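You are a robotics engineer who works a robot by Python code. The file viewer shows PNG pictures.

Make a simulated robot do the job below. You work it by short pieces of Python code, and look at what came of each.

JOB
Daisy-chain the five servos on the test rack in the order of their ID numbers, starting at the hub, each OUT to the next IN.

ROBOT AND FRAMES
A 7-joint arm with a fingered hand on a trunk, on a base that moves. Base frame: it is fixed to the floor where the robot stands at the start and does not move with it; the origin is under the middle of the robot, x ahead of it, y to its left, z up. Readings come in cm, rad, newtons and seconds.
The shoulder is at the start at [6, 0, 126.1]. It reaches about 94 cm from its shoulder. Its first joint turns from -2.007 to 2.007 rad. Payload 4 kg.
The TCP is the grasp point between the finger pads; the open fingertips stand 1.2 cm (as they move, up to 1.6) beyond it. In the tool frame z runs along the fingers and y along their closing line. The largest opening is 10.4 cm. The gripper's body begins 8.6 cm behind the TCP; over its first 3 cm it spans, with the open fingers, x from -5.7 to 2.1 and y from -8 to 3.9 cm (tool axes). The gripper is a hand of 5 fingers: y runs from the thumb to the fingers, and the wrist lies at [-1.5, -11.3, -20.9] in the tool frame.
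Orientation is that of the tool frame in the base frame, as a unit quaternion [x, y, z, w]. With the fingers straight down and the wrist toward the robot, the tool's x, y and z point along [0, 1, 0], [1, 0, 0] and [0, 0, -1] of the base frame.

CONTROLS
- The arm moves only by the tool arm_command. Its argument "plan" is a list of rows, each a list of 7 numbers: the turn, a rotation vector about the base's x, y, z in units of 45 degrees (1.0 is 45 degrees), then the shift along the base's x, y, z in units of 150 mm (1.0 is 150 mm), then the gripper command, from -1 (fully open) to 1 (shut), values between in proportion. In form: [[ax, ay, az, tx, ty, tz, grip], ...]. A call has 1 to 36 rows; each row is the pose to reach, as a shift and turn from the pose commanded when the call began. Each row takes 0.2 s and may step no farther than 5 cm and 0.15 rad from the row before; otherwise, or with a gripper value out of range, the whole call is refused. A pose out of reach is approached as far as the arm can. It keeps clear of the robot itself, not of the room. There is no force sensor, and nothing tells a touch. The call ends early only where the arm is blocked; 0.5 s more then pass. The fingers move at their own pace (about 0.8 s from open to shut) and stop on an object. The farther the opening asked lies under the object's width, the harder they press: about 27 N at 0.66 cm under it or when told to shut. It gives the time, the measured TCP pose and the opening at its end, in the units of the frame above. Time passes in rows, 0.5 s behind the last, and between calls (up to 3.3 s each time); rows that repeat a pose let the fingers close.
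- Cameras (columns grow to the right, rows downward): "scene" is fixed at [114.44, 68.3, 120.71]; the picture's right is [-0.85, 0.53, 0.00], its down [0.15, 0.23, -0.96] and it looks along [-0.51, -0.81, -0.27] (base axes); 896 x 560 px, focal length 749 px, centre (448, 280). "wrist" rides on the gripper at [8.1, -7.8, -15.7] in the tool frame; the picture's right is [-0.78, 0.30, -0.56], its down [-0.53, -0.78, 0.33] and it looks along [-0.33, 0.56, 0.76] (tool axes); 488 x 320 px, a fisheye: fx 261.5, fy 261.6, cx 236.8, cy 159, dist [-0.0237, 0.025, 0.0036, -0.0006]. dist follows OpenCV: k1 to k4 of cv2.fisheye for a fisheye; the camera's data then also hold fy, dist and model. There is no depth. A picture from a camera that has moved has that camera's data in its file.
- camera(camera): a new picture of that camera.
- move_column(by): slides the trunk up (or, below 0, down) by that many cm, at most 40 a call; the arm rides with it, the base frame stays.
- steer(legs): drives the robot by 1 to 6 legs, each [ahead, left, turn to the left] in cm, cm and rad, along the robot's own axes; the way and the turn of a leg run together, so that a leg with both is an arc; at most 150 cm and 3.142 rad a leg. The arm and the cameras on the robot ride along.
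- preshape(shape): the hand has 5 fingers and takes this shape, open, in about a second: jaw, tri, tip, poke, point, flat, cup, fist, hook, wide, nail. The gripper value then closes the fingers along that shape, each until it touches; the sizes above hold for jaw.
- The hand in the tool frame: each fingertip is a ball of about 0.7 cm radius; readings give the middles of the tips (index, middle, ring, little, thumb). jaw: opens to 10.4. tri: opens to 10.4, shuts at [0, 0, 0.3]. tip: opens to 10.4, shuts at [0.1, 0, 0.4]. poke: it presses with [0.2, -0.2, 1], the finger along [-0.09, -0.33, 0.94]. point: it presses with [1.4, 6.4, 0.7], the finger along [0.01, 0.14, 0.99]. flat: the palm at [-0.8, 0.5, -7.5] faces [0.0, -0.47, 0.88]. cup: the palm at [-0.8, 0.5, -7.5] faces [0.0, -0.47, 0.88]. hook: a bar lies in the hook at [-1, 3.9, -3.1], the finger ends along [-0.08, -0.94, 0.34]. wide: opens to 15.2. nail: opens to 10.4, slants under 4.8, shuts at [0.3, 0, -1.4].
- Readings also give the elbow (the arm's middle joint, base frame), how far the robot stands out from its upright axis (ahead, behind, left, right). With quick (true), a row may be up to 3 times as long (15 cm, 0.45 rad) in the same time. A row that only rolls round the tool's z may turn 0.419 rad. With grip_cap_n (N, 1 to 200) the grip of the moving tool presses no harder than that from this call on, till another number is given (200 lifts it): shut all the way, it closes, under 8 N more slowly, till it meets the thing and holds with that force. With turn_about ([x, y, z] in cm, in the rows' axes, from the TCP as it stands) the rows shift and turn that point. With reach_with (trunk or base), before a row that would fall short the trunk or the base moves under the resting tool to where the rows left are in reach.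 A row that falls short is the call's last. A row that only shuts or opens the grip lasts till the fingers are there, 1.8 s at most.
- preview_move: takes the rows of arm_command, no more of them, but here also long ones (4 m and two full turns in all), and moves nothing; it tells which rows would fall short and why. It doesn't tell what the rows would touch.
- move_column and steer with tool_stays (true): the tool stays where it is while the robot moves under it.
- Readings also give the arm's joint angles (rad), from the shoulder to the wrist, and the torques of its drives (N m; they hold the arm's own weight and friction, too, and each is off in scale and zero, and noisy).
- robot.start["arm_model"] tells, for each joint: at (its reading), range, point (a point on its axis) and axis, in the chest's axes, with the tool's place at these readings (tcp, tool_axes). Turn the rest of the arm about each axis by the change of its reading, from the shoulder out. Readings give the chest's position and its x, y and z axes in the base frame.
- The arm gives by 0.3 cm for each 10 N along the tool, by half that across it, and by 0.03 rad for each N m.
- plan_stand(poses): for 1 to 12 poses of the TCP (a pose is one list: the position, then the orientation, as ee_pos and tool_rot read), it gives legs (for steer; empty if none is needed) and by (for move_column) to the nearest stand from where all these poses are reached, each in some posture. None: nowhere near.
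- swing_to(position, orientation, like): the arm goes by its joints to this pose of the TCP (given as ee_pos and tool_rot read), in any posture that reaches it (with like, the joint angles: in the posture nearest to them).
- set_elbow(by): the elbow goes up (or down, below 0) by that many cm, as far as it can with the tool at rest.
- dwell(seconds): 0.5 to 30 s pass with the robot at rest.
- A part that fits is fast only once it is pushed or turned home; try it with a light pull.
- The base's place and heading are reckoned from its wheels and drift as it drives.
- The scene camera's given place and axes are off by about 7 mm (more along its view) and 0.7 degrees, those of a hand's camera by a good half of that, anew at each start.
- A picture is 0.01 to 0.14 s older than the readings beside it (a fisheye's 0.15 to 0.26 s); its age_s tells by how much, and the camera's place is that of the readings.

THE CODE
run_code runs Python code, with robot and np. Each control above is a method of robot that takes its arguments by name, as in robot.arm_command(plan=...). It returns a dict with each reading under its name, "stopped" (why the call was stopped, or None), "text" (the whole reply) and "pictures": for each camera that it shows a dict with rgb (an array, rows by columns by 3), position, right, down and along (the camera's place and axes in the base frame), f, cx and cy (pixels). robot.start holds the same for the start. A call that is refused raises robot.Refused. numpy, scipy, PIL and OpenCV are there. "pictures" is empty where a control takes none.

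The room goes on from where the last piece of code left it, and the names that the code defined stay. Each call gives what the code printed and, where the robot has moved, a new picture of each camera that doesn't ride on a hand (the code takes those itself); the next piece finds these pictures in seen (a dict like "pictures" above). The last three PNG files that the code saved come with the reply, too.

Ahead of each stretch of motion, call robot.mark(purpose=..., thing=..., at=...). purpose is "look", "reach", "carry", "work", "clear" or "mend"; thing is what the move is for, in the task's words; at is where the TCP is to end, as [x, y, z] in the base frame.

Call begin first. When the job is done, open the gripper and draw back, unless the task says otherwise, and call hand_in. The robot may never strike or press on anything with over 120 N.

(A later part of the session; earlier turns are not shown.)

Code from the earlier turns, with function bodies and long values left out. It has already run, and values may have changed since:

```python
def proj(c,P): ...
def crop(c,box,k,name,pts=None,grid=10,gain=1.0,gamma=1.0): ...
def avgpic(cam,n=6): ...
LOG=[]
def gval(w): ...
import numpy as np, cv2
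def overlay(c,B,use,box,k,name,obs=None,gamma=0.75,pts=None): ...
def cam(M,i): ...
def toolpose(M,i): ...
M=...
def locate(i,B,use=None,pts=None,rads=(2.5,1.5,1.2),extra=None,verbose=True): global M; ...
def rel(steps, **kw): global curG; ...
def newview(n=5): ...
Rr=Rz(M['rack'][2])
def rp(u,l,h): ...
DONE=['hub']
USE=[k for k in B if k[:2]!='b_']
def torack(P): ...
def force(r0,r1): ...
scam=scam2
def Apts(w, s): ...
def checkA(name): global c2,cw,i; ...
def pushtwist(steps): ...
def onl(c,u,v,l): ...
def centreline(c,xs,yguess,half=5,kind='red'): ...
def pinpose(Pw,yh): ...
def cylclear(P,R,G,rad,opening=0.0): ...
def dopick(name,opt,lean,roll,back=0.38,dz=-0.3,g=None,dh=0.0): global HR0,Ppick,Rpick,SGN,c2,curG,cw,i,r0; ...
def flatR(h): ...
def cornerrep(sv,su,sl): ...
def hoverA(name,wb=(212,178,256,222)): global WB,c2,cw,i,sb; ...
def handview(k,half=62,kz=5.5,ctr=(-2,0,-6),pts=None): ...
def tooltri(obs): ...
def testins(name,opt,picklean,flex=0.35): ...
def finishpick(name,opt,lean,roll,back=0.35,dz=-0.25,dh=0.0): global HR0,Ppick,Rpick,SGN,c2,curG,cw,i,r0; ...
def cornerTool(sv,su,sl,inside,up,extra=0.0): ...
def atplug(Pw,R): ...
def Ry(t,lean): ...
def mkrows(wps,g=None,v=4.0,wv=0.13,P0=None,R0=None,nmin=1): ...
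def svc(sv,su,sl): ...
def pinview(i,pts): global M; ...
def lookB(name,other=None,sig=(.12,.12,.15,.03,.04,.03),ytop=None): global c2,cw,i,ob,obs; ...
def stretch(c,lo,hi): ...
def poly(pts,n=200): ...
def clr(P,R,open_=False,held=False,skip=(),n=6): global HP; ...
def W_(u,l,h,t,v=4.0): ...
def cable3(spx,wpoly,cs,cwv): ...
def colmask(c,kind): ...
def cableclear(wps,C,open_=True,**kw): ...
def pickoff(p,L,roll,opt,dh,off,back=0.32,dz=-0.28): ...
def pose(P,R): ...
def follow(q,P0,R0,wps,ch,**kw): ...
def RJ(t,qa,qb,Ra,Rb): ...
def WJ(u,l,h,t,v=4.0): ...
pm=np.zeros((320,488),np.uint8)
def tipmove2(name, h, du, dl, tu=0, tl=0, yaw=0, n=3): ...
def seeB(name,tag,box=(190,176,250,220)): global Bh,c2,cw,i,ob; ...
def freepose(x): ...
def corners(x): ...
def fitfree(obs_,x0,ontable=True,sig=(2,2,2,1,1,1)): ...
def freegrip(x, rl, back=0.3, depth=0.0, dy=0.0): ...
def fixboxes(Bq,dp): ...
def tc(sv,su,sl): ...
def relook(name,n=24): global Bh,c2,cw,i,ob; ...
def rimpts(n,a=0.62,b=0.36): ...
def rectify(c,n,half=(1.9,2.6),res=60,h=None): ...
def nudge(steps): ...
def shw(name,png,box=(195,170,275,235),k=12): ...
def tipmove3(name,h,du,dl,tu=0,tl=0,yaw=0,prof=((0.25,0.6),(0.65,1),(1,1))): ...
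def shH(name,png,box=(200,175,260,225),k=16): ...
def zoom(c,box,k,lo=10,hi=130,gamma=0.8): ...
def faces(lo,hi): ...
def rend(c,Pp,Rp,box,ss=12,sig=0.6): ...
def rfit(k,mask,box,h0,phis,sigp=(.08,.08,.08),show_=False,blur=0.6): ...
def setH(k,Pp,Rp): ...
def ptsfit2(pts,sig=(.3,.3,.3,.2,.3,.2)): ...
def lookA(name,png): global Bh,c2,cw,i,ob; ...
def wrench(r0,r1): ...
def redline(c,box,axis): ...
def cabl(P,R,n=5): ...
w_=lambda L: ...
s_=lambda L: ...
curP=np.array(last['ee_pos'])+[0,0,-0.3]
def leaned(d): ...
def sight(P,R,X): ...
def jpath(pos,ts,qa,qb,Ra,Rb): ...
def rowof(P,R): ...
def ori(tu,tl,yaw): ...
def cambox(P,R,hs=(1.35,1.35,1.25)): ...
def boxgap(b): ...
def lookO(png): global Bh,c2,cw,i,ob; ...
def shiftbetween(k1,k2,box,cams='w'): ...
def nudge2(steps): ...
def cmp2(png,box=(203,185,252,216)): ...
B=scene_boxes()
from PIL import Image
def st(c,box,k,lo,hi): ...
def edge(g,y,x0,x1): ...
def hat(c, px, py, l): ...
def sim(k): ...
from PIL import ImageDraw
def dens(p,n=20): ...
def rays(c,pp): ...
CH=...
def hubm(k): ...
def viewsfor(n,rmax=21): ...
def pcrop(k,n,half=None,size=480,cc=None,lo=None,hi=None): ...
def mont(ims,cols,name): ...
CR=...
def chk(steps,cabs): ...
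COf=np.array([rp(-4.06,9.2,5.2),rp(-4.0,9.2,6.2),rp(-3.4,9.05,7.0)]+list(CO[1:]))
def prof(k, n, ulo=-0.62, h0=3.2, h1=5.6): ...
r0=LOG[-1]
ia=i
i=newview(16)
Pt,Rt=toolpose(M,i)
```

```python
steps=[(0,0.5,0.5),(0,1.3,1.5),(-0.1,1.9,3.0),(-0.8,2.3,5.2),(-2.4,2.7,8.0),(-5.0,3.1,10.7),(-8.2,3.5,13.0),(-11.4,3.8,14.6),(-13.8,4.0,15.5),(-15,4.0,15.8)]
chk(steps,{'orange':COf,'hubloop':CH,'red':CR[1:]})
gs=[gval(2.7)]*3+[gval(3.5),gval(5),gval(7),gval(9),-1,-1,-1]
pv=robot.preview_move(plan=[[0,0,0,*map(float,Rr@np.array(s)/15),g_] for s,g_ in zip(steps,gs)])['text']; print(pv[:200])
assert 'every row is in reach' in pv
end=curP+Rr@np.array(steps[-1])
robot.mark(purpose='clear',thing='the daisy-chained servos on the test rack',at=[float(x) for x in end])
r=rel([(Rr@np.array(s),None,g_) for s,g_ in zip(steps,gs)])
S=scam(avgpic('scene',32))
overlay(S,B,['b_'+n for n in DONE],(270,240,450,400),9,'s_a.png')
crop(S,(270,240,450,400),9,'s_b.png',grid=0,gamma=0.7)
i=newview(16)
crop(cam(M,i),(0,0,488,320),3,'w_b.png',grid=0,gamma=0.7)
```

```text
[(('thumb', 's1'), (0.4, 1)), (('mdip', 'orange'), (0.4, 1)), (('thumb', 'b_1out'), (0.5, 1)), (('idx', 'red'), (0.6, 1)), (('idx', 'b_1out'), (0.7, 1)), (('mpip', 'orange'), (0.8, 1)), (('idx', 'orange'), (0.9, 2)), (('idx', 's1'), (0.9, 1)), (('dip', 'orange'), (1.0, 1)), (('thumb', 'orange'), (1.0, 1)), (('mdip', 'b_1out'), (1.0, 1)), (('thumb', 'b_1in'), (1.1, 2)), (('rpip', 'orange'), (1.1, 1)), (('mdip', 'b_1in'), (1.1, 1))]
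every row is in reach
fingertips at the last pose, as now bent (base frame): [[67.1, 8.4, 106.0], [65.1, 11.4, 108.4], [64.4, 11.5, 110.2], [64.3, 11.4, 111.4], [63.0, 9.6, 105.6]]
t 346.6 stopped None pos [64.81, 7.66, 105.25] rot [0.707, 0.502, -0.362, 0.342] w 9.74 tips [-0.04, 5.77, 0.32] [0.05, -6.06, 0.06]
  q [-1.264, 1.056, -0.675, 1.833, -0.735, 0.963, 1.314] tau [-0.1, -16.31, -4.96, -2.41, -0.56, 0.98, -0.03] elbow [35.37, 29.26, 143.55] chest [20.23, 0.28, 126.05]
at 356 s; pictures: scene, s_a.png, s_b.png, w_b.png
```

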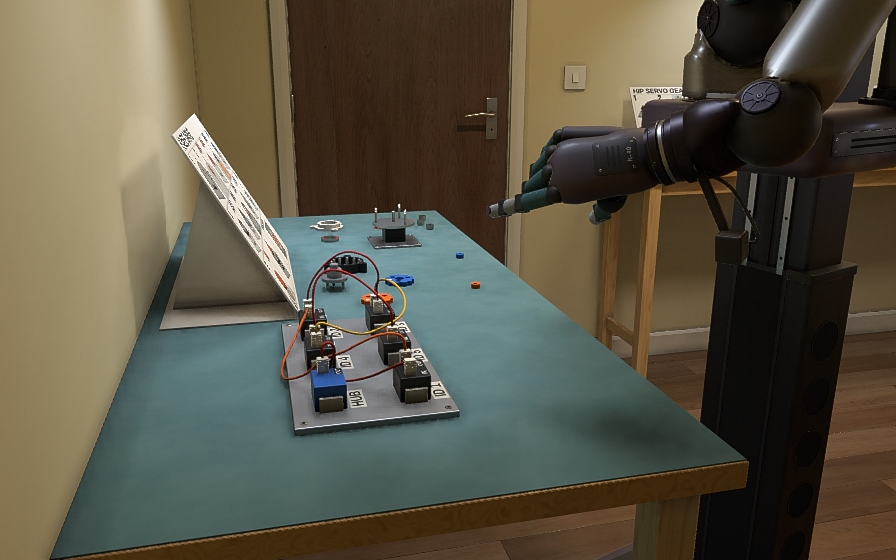

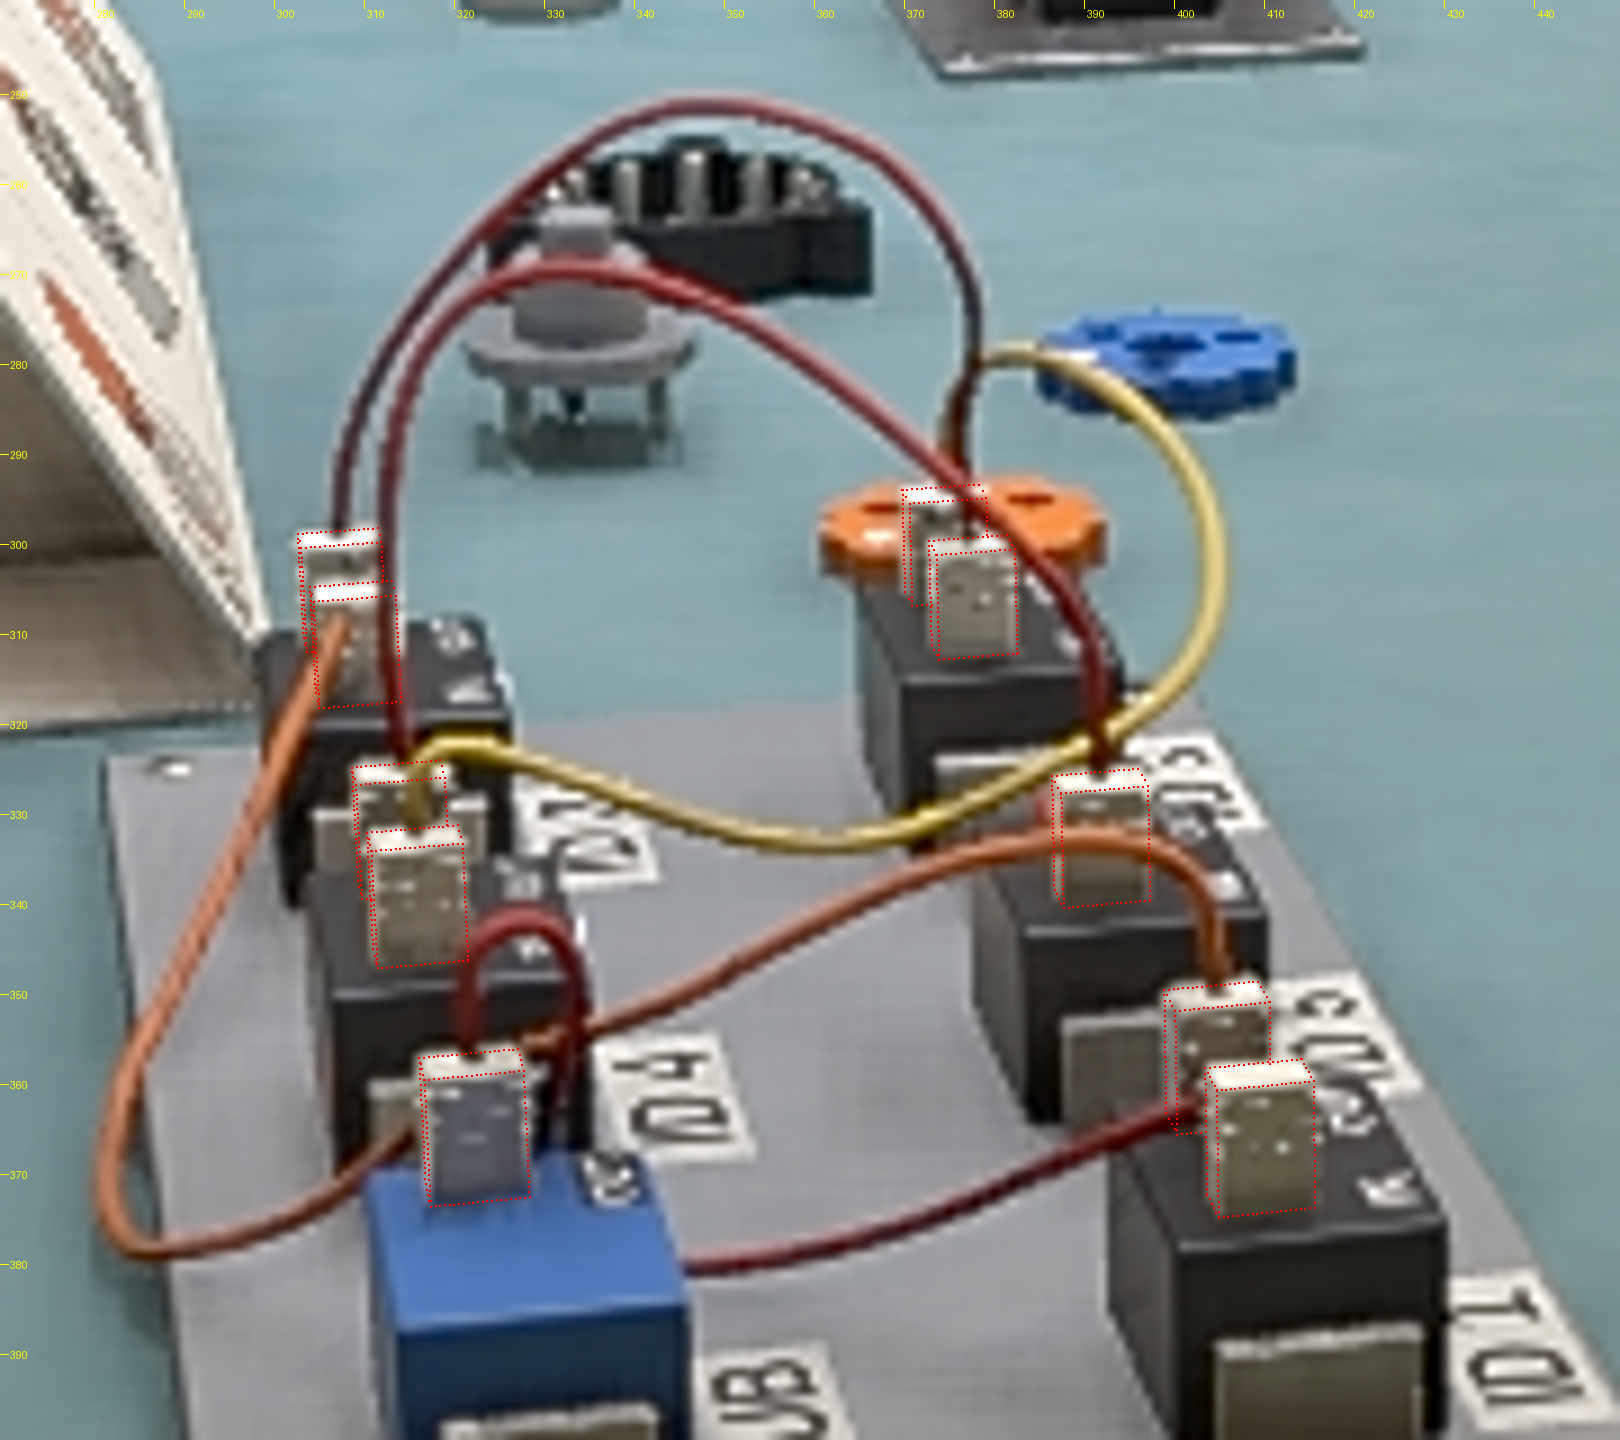

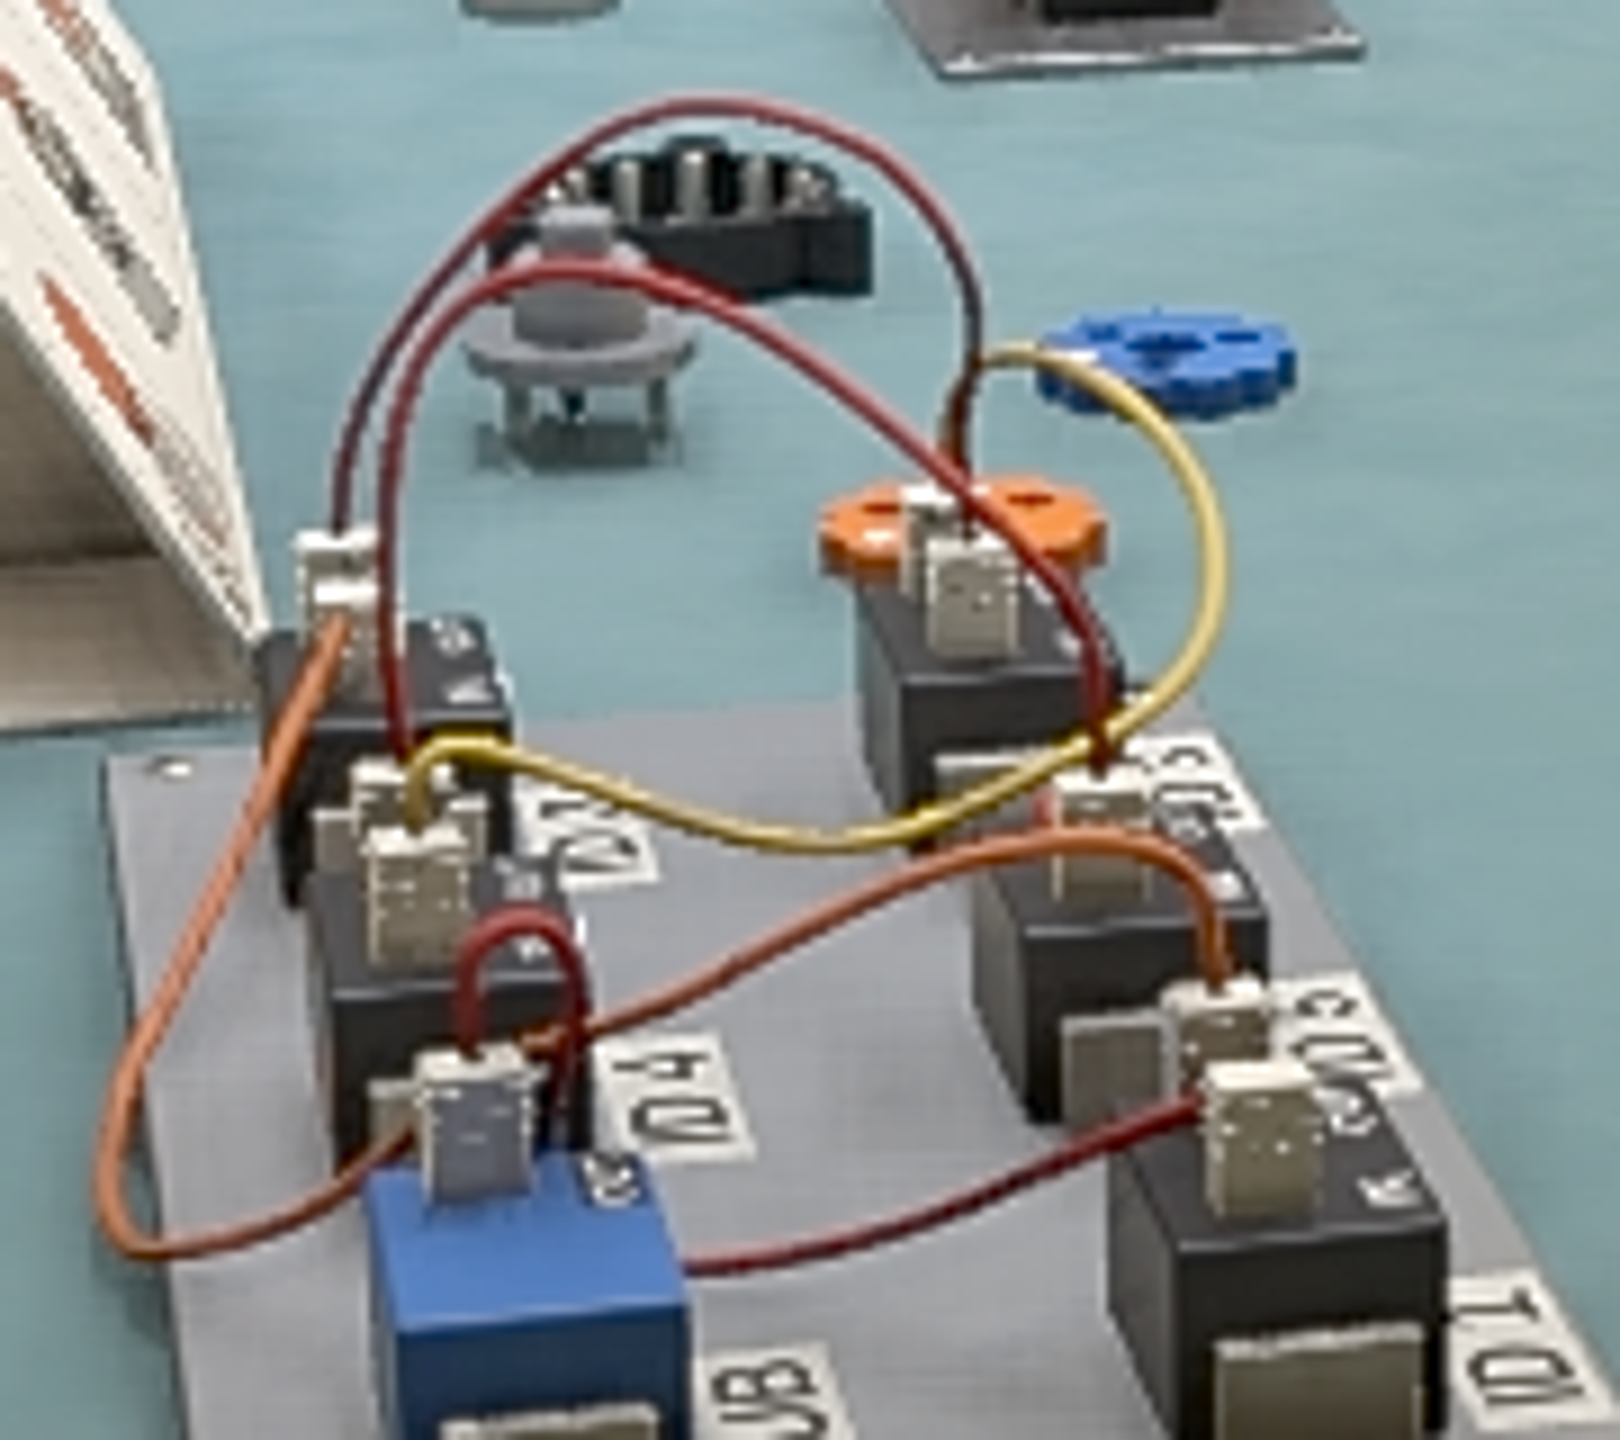

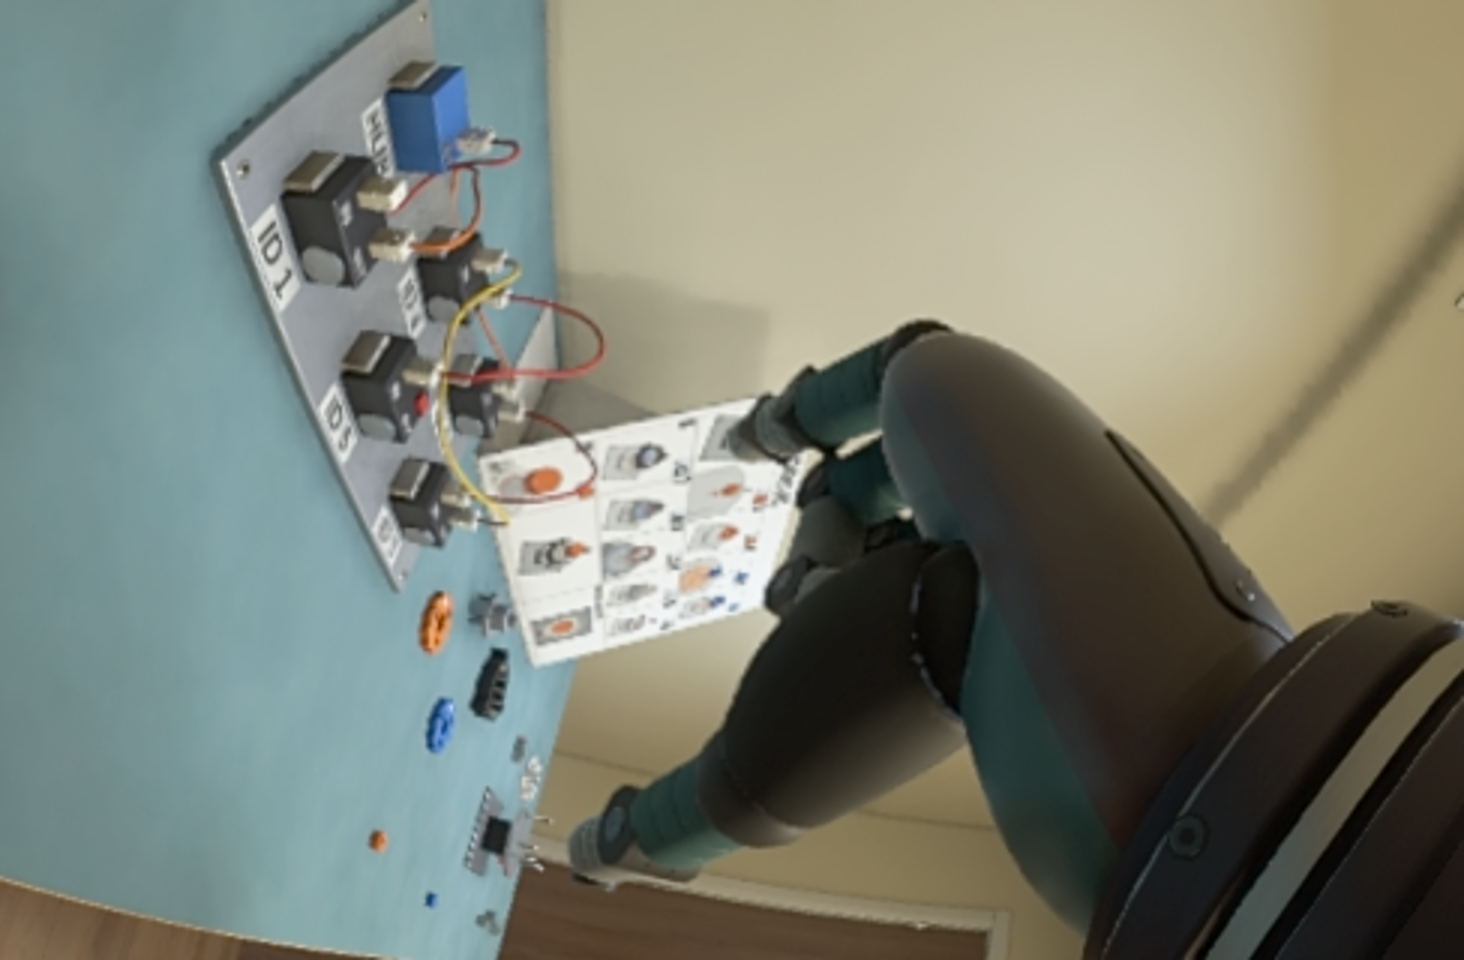

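```python
import cv2
def sprof(c,n,h0=3.0,h1=5.8):
    s=torack(B['b_'+n][0]); g=np.array(c['rgb'],np.float32)
    hs=np.arange(h1,h0,-0.007); a=np.arange(1.2,-1.2,-0.007)
    G=np.array([rp(s[0]+x,s[1]+0.35,0)[:2] for x in a])
    P=np.zeros((len(hs),len(G),3)); P[:,:,:2]=G[None]; P[:,:,2]=hs[:,None]+rp(0,0,0)[2]
    px=np.array(proj(c,P.reshape(-1,3))).reshape(len(hs),len(G),2).astype(np.float32)
    im=cv2.remap(g,px[...,0]-0.5,px[...,1]-0.5,cv2.INTER_CUBIC)
    x=Image.fromarray((np.clip((im-10)/220,0,1)**0.7*255).astype(np.uint8)); d=ImageDraw.Draw(x)
    for h in (3.54,5.15):
        y=(h1-h)/0.007
        for xx in range(0,len(G),10): d.line([xx,y,xx+3,y],fill=(0,255,0))
    for u in (0.58,-0.58):
        xx=(1.2-u)/0.007
        for y in range(0,len(hs),10): d.line([xx,y,xx,y+3],fill=(0,255,0))
    d.text((4,4),n,fill=(255,255,0)); return x
mont([sprof(S,n) for n in ('hub','1in','2in','3in','4in','1out','2out','3out','4out','5in')],5,'m_a.png')
a0=np.array(robot.start['pictures']['scene']['rgb']); a1=np.clip(np.array(S['rgb']),0,255).astype(np.uint8)
W=Image.new('RGB',(1800,1020))
for n,a in enumerate((a0,a1)): W.paste(Image.fromarray(a[100:440,150:600]).resize((900,680),Image.BICUBIC),(900*n,0))
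W.crop((0,0,1800,680)).save('m_b.png')
```

```text
at 356 s; pictures: m_a.png, m_b.png
```

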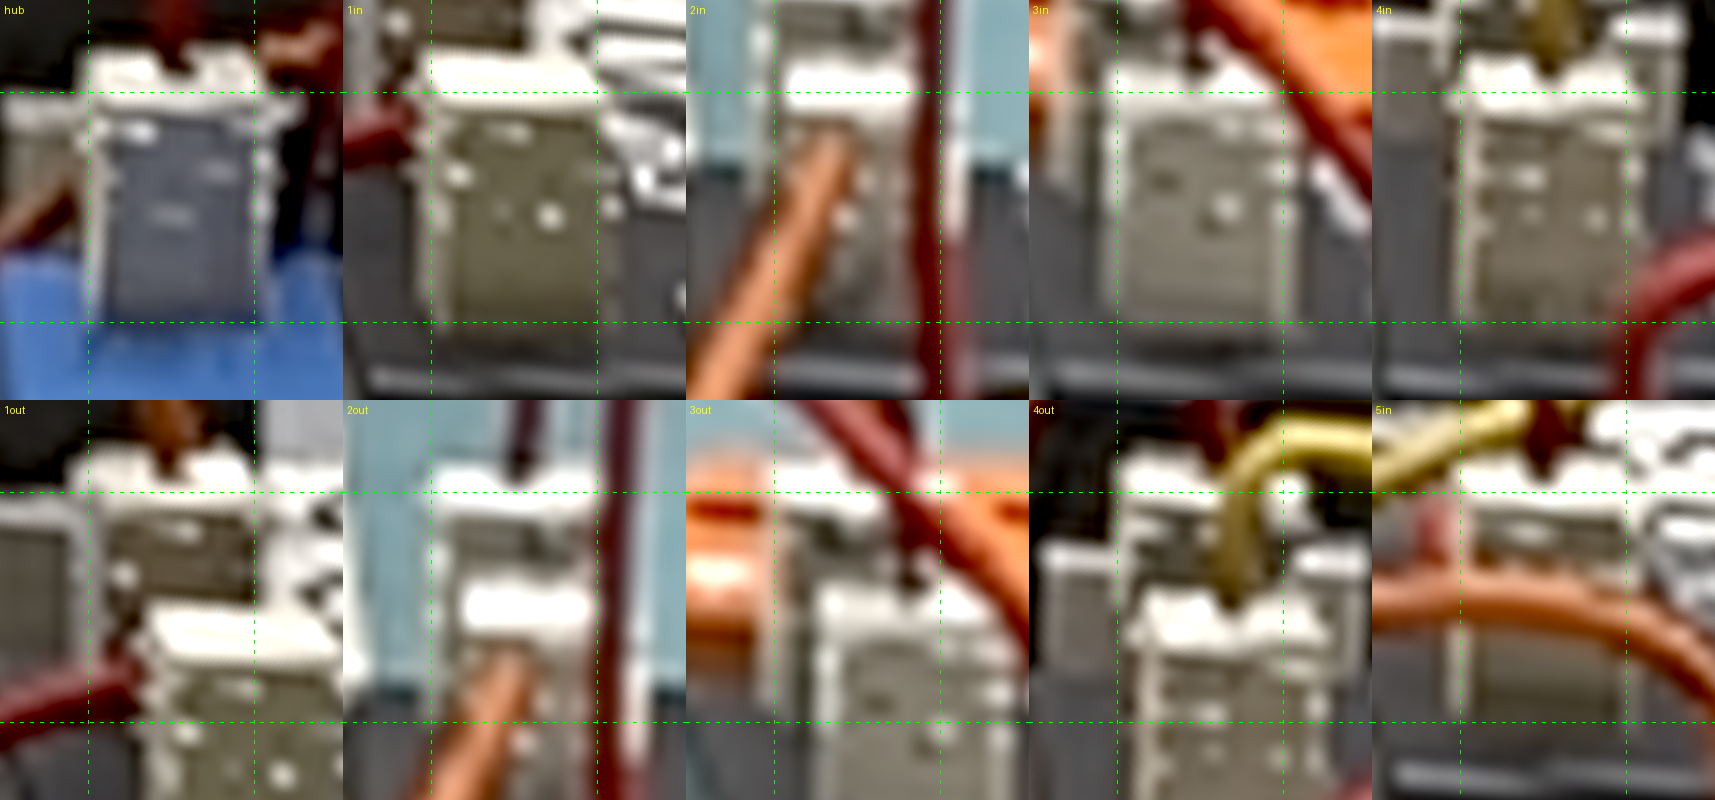

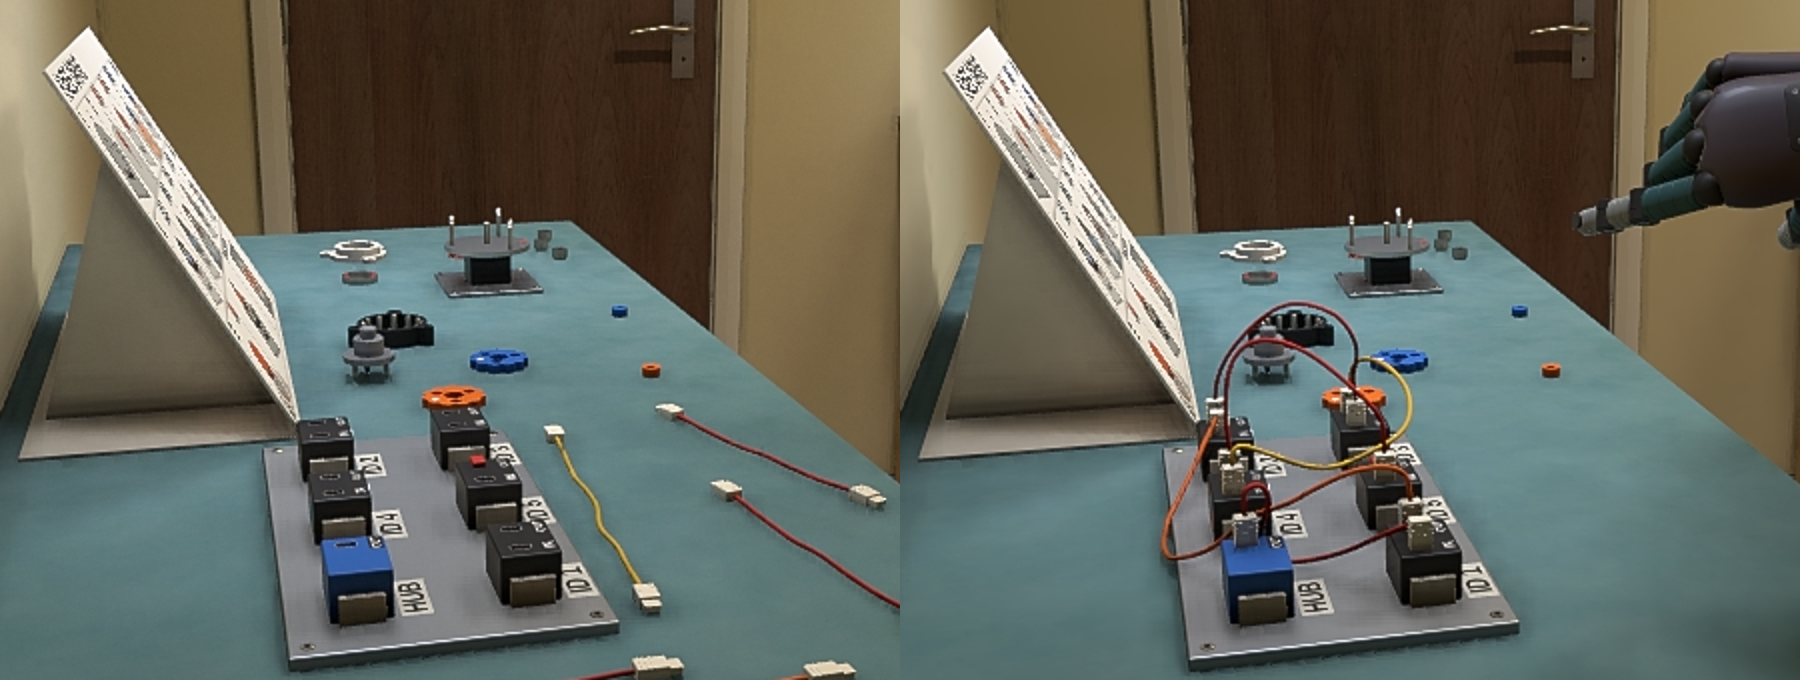

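Request:
hand_in()

```text
Handed in.
```

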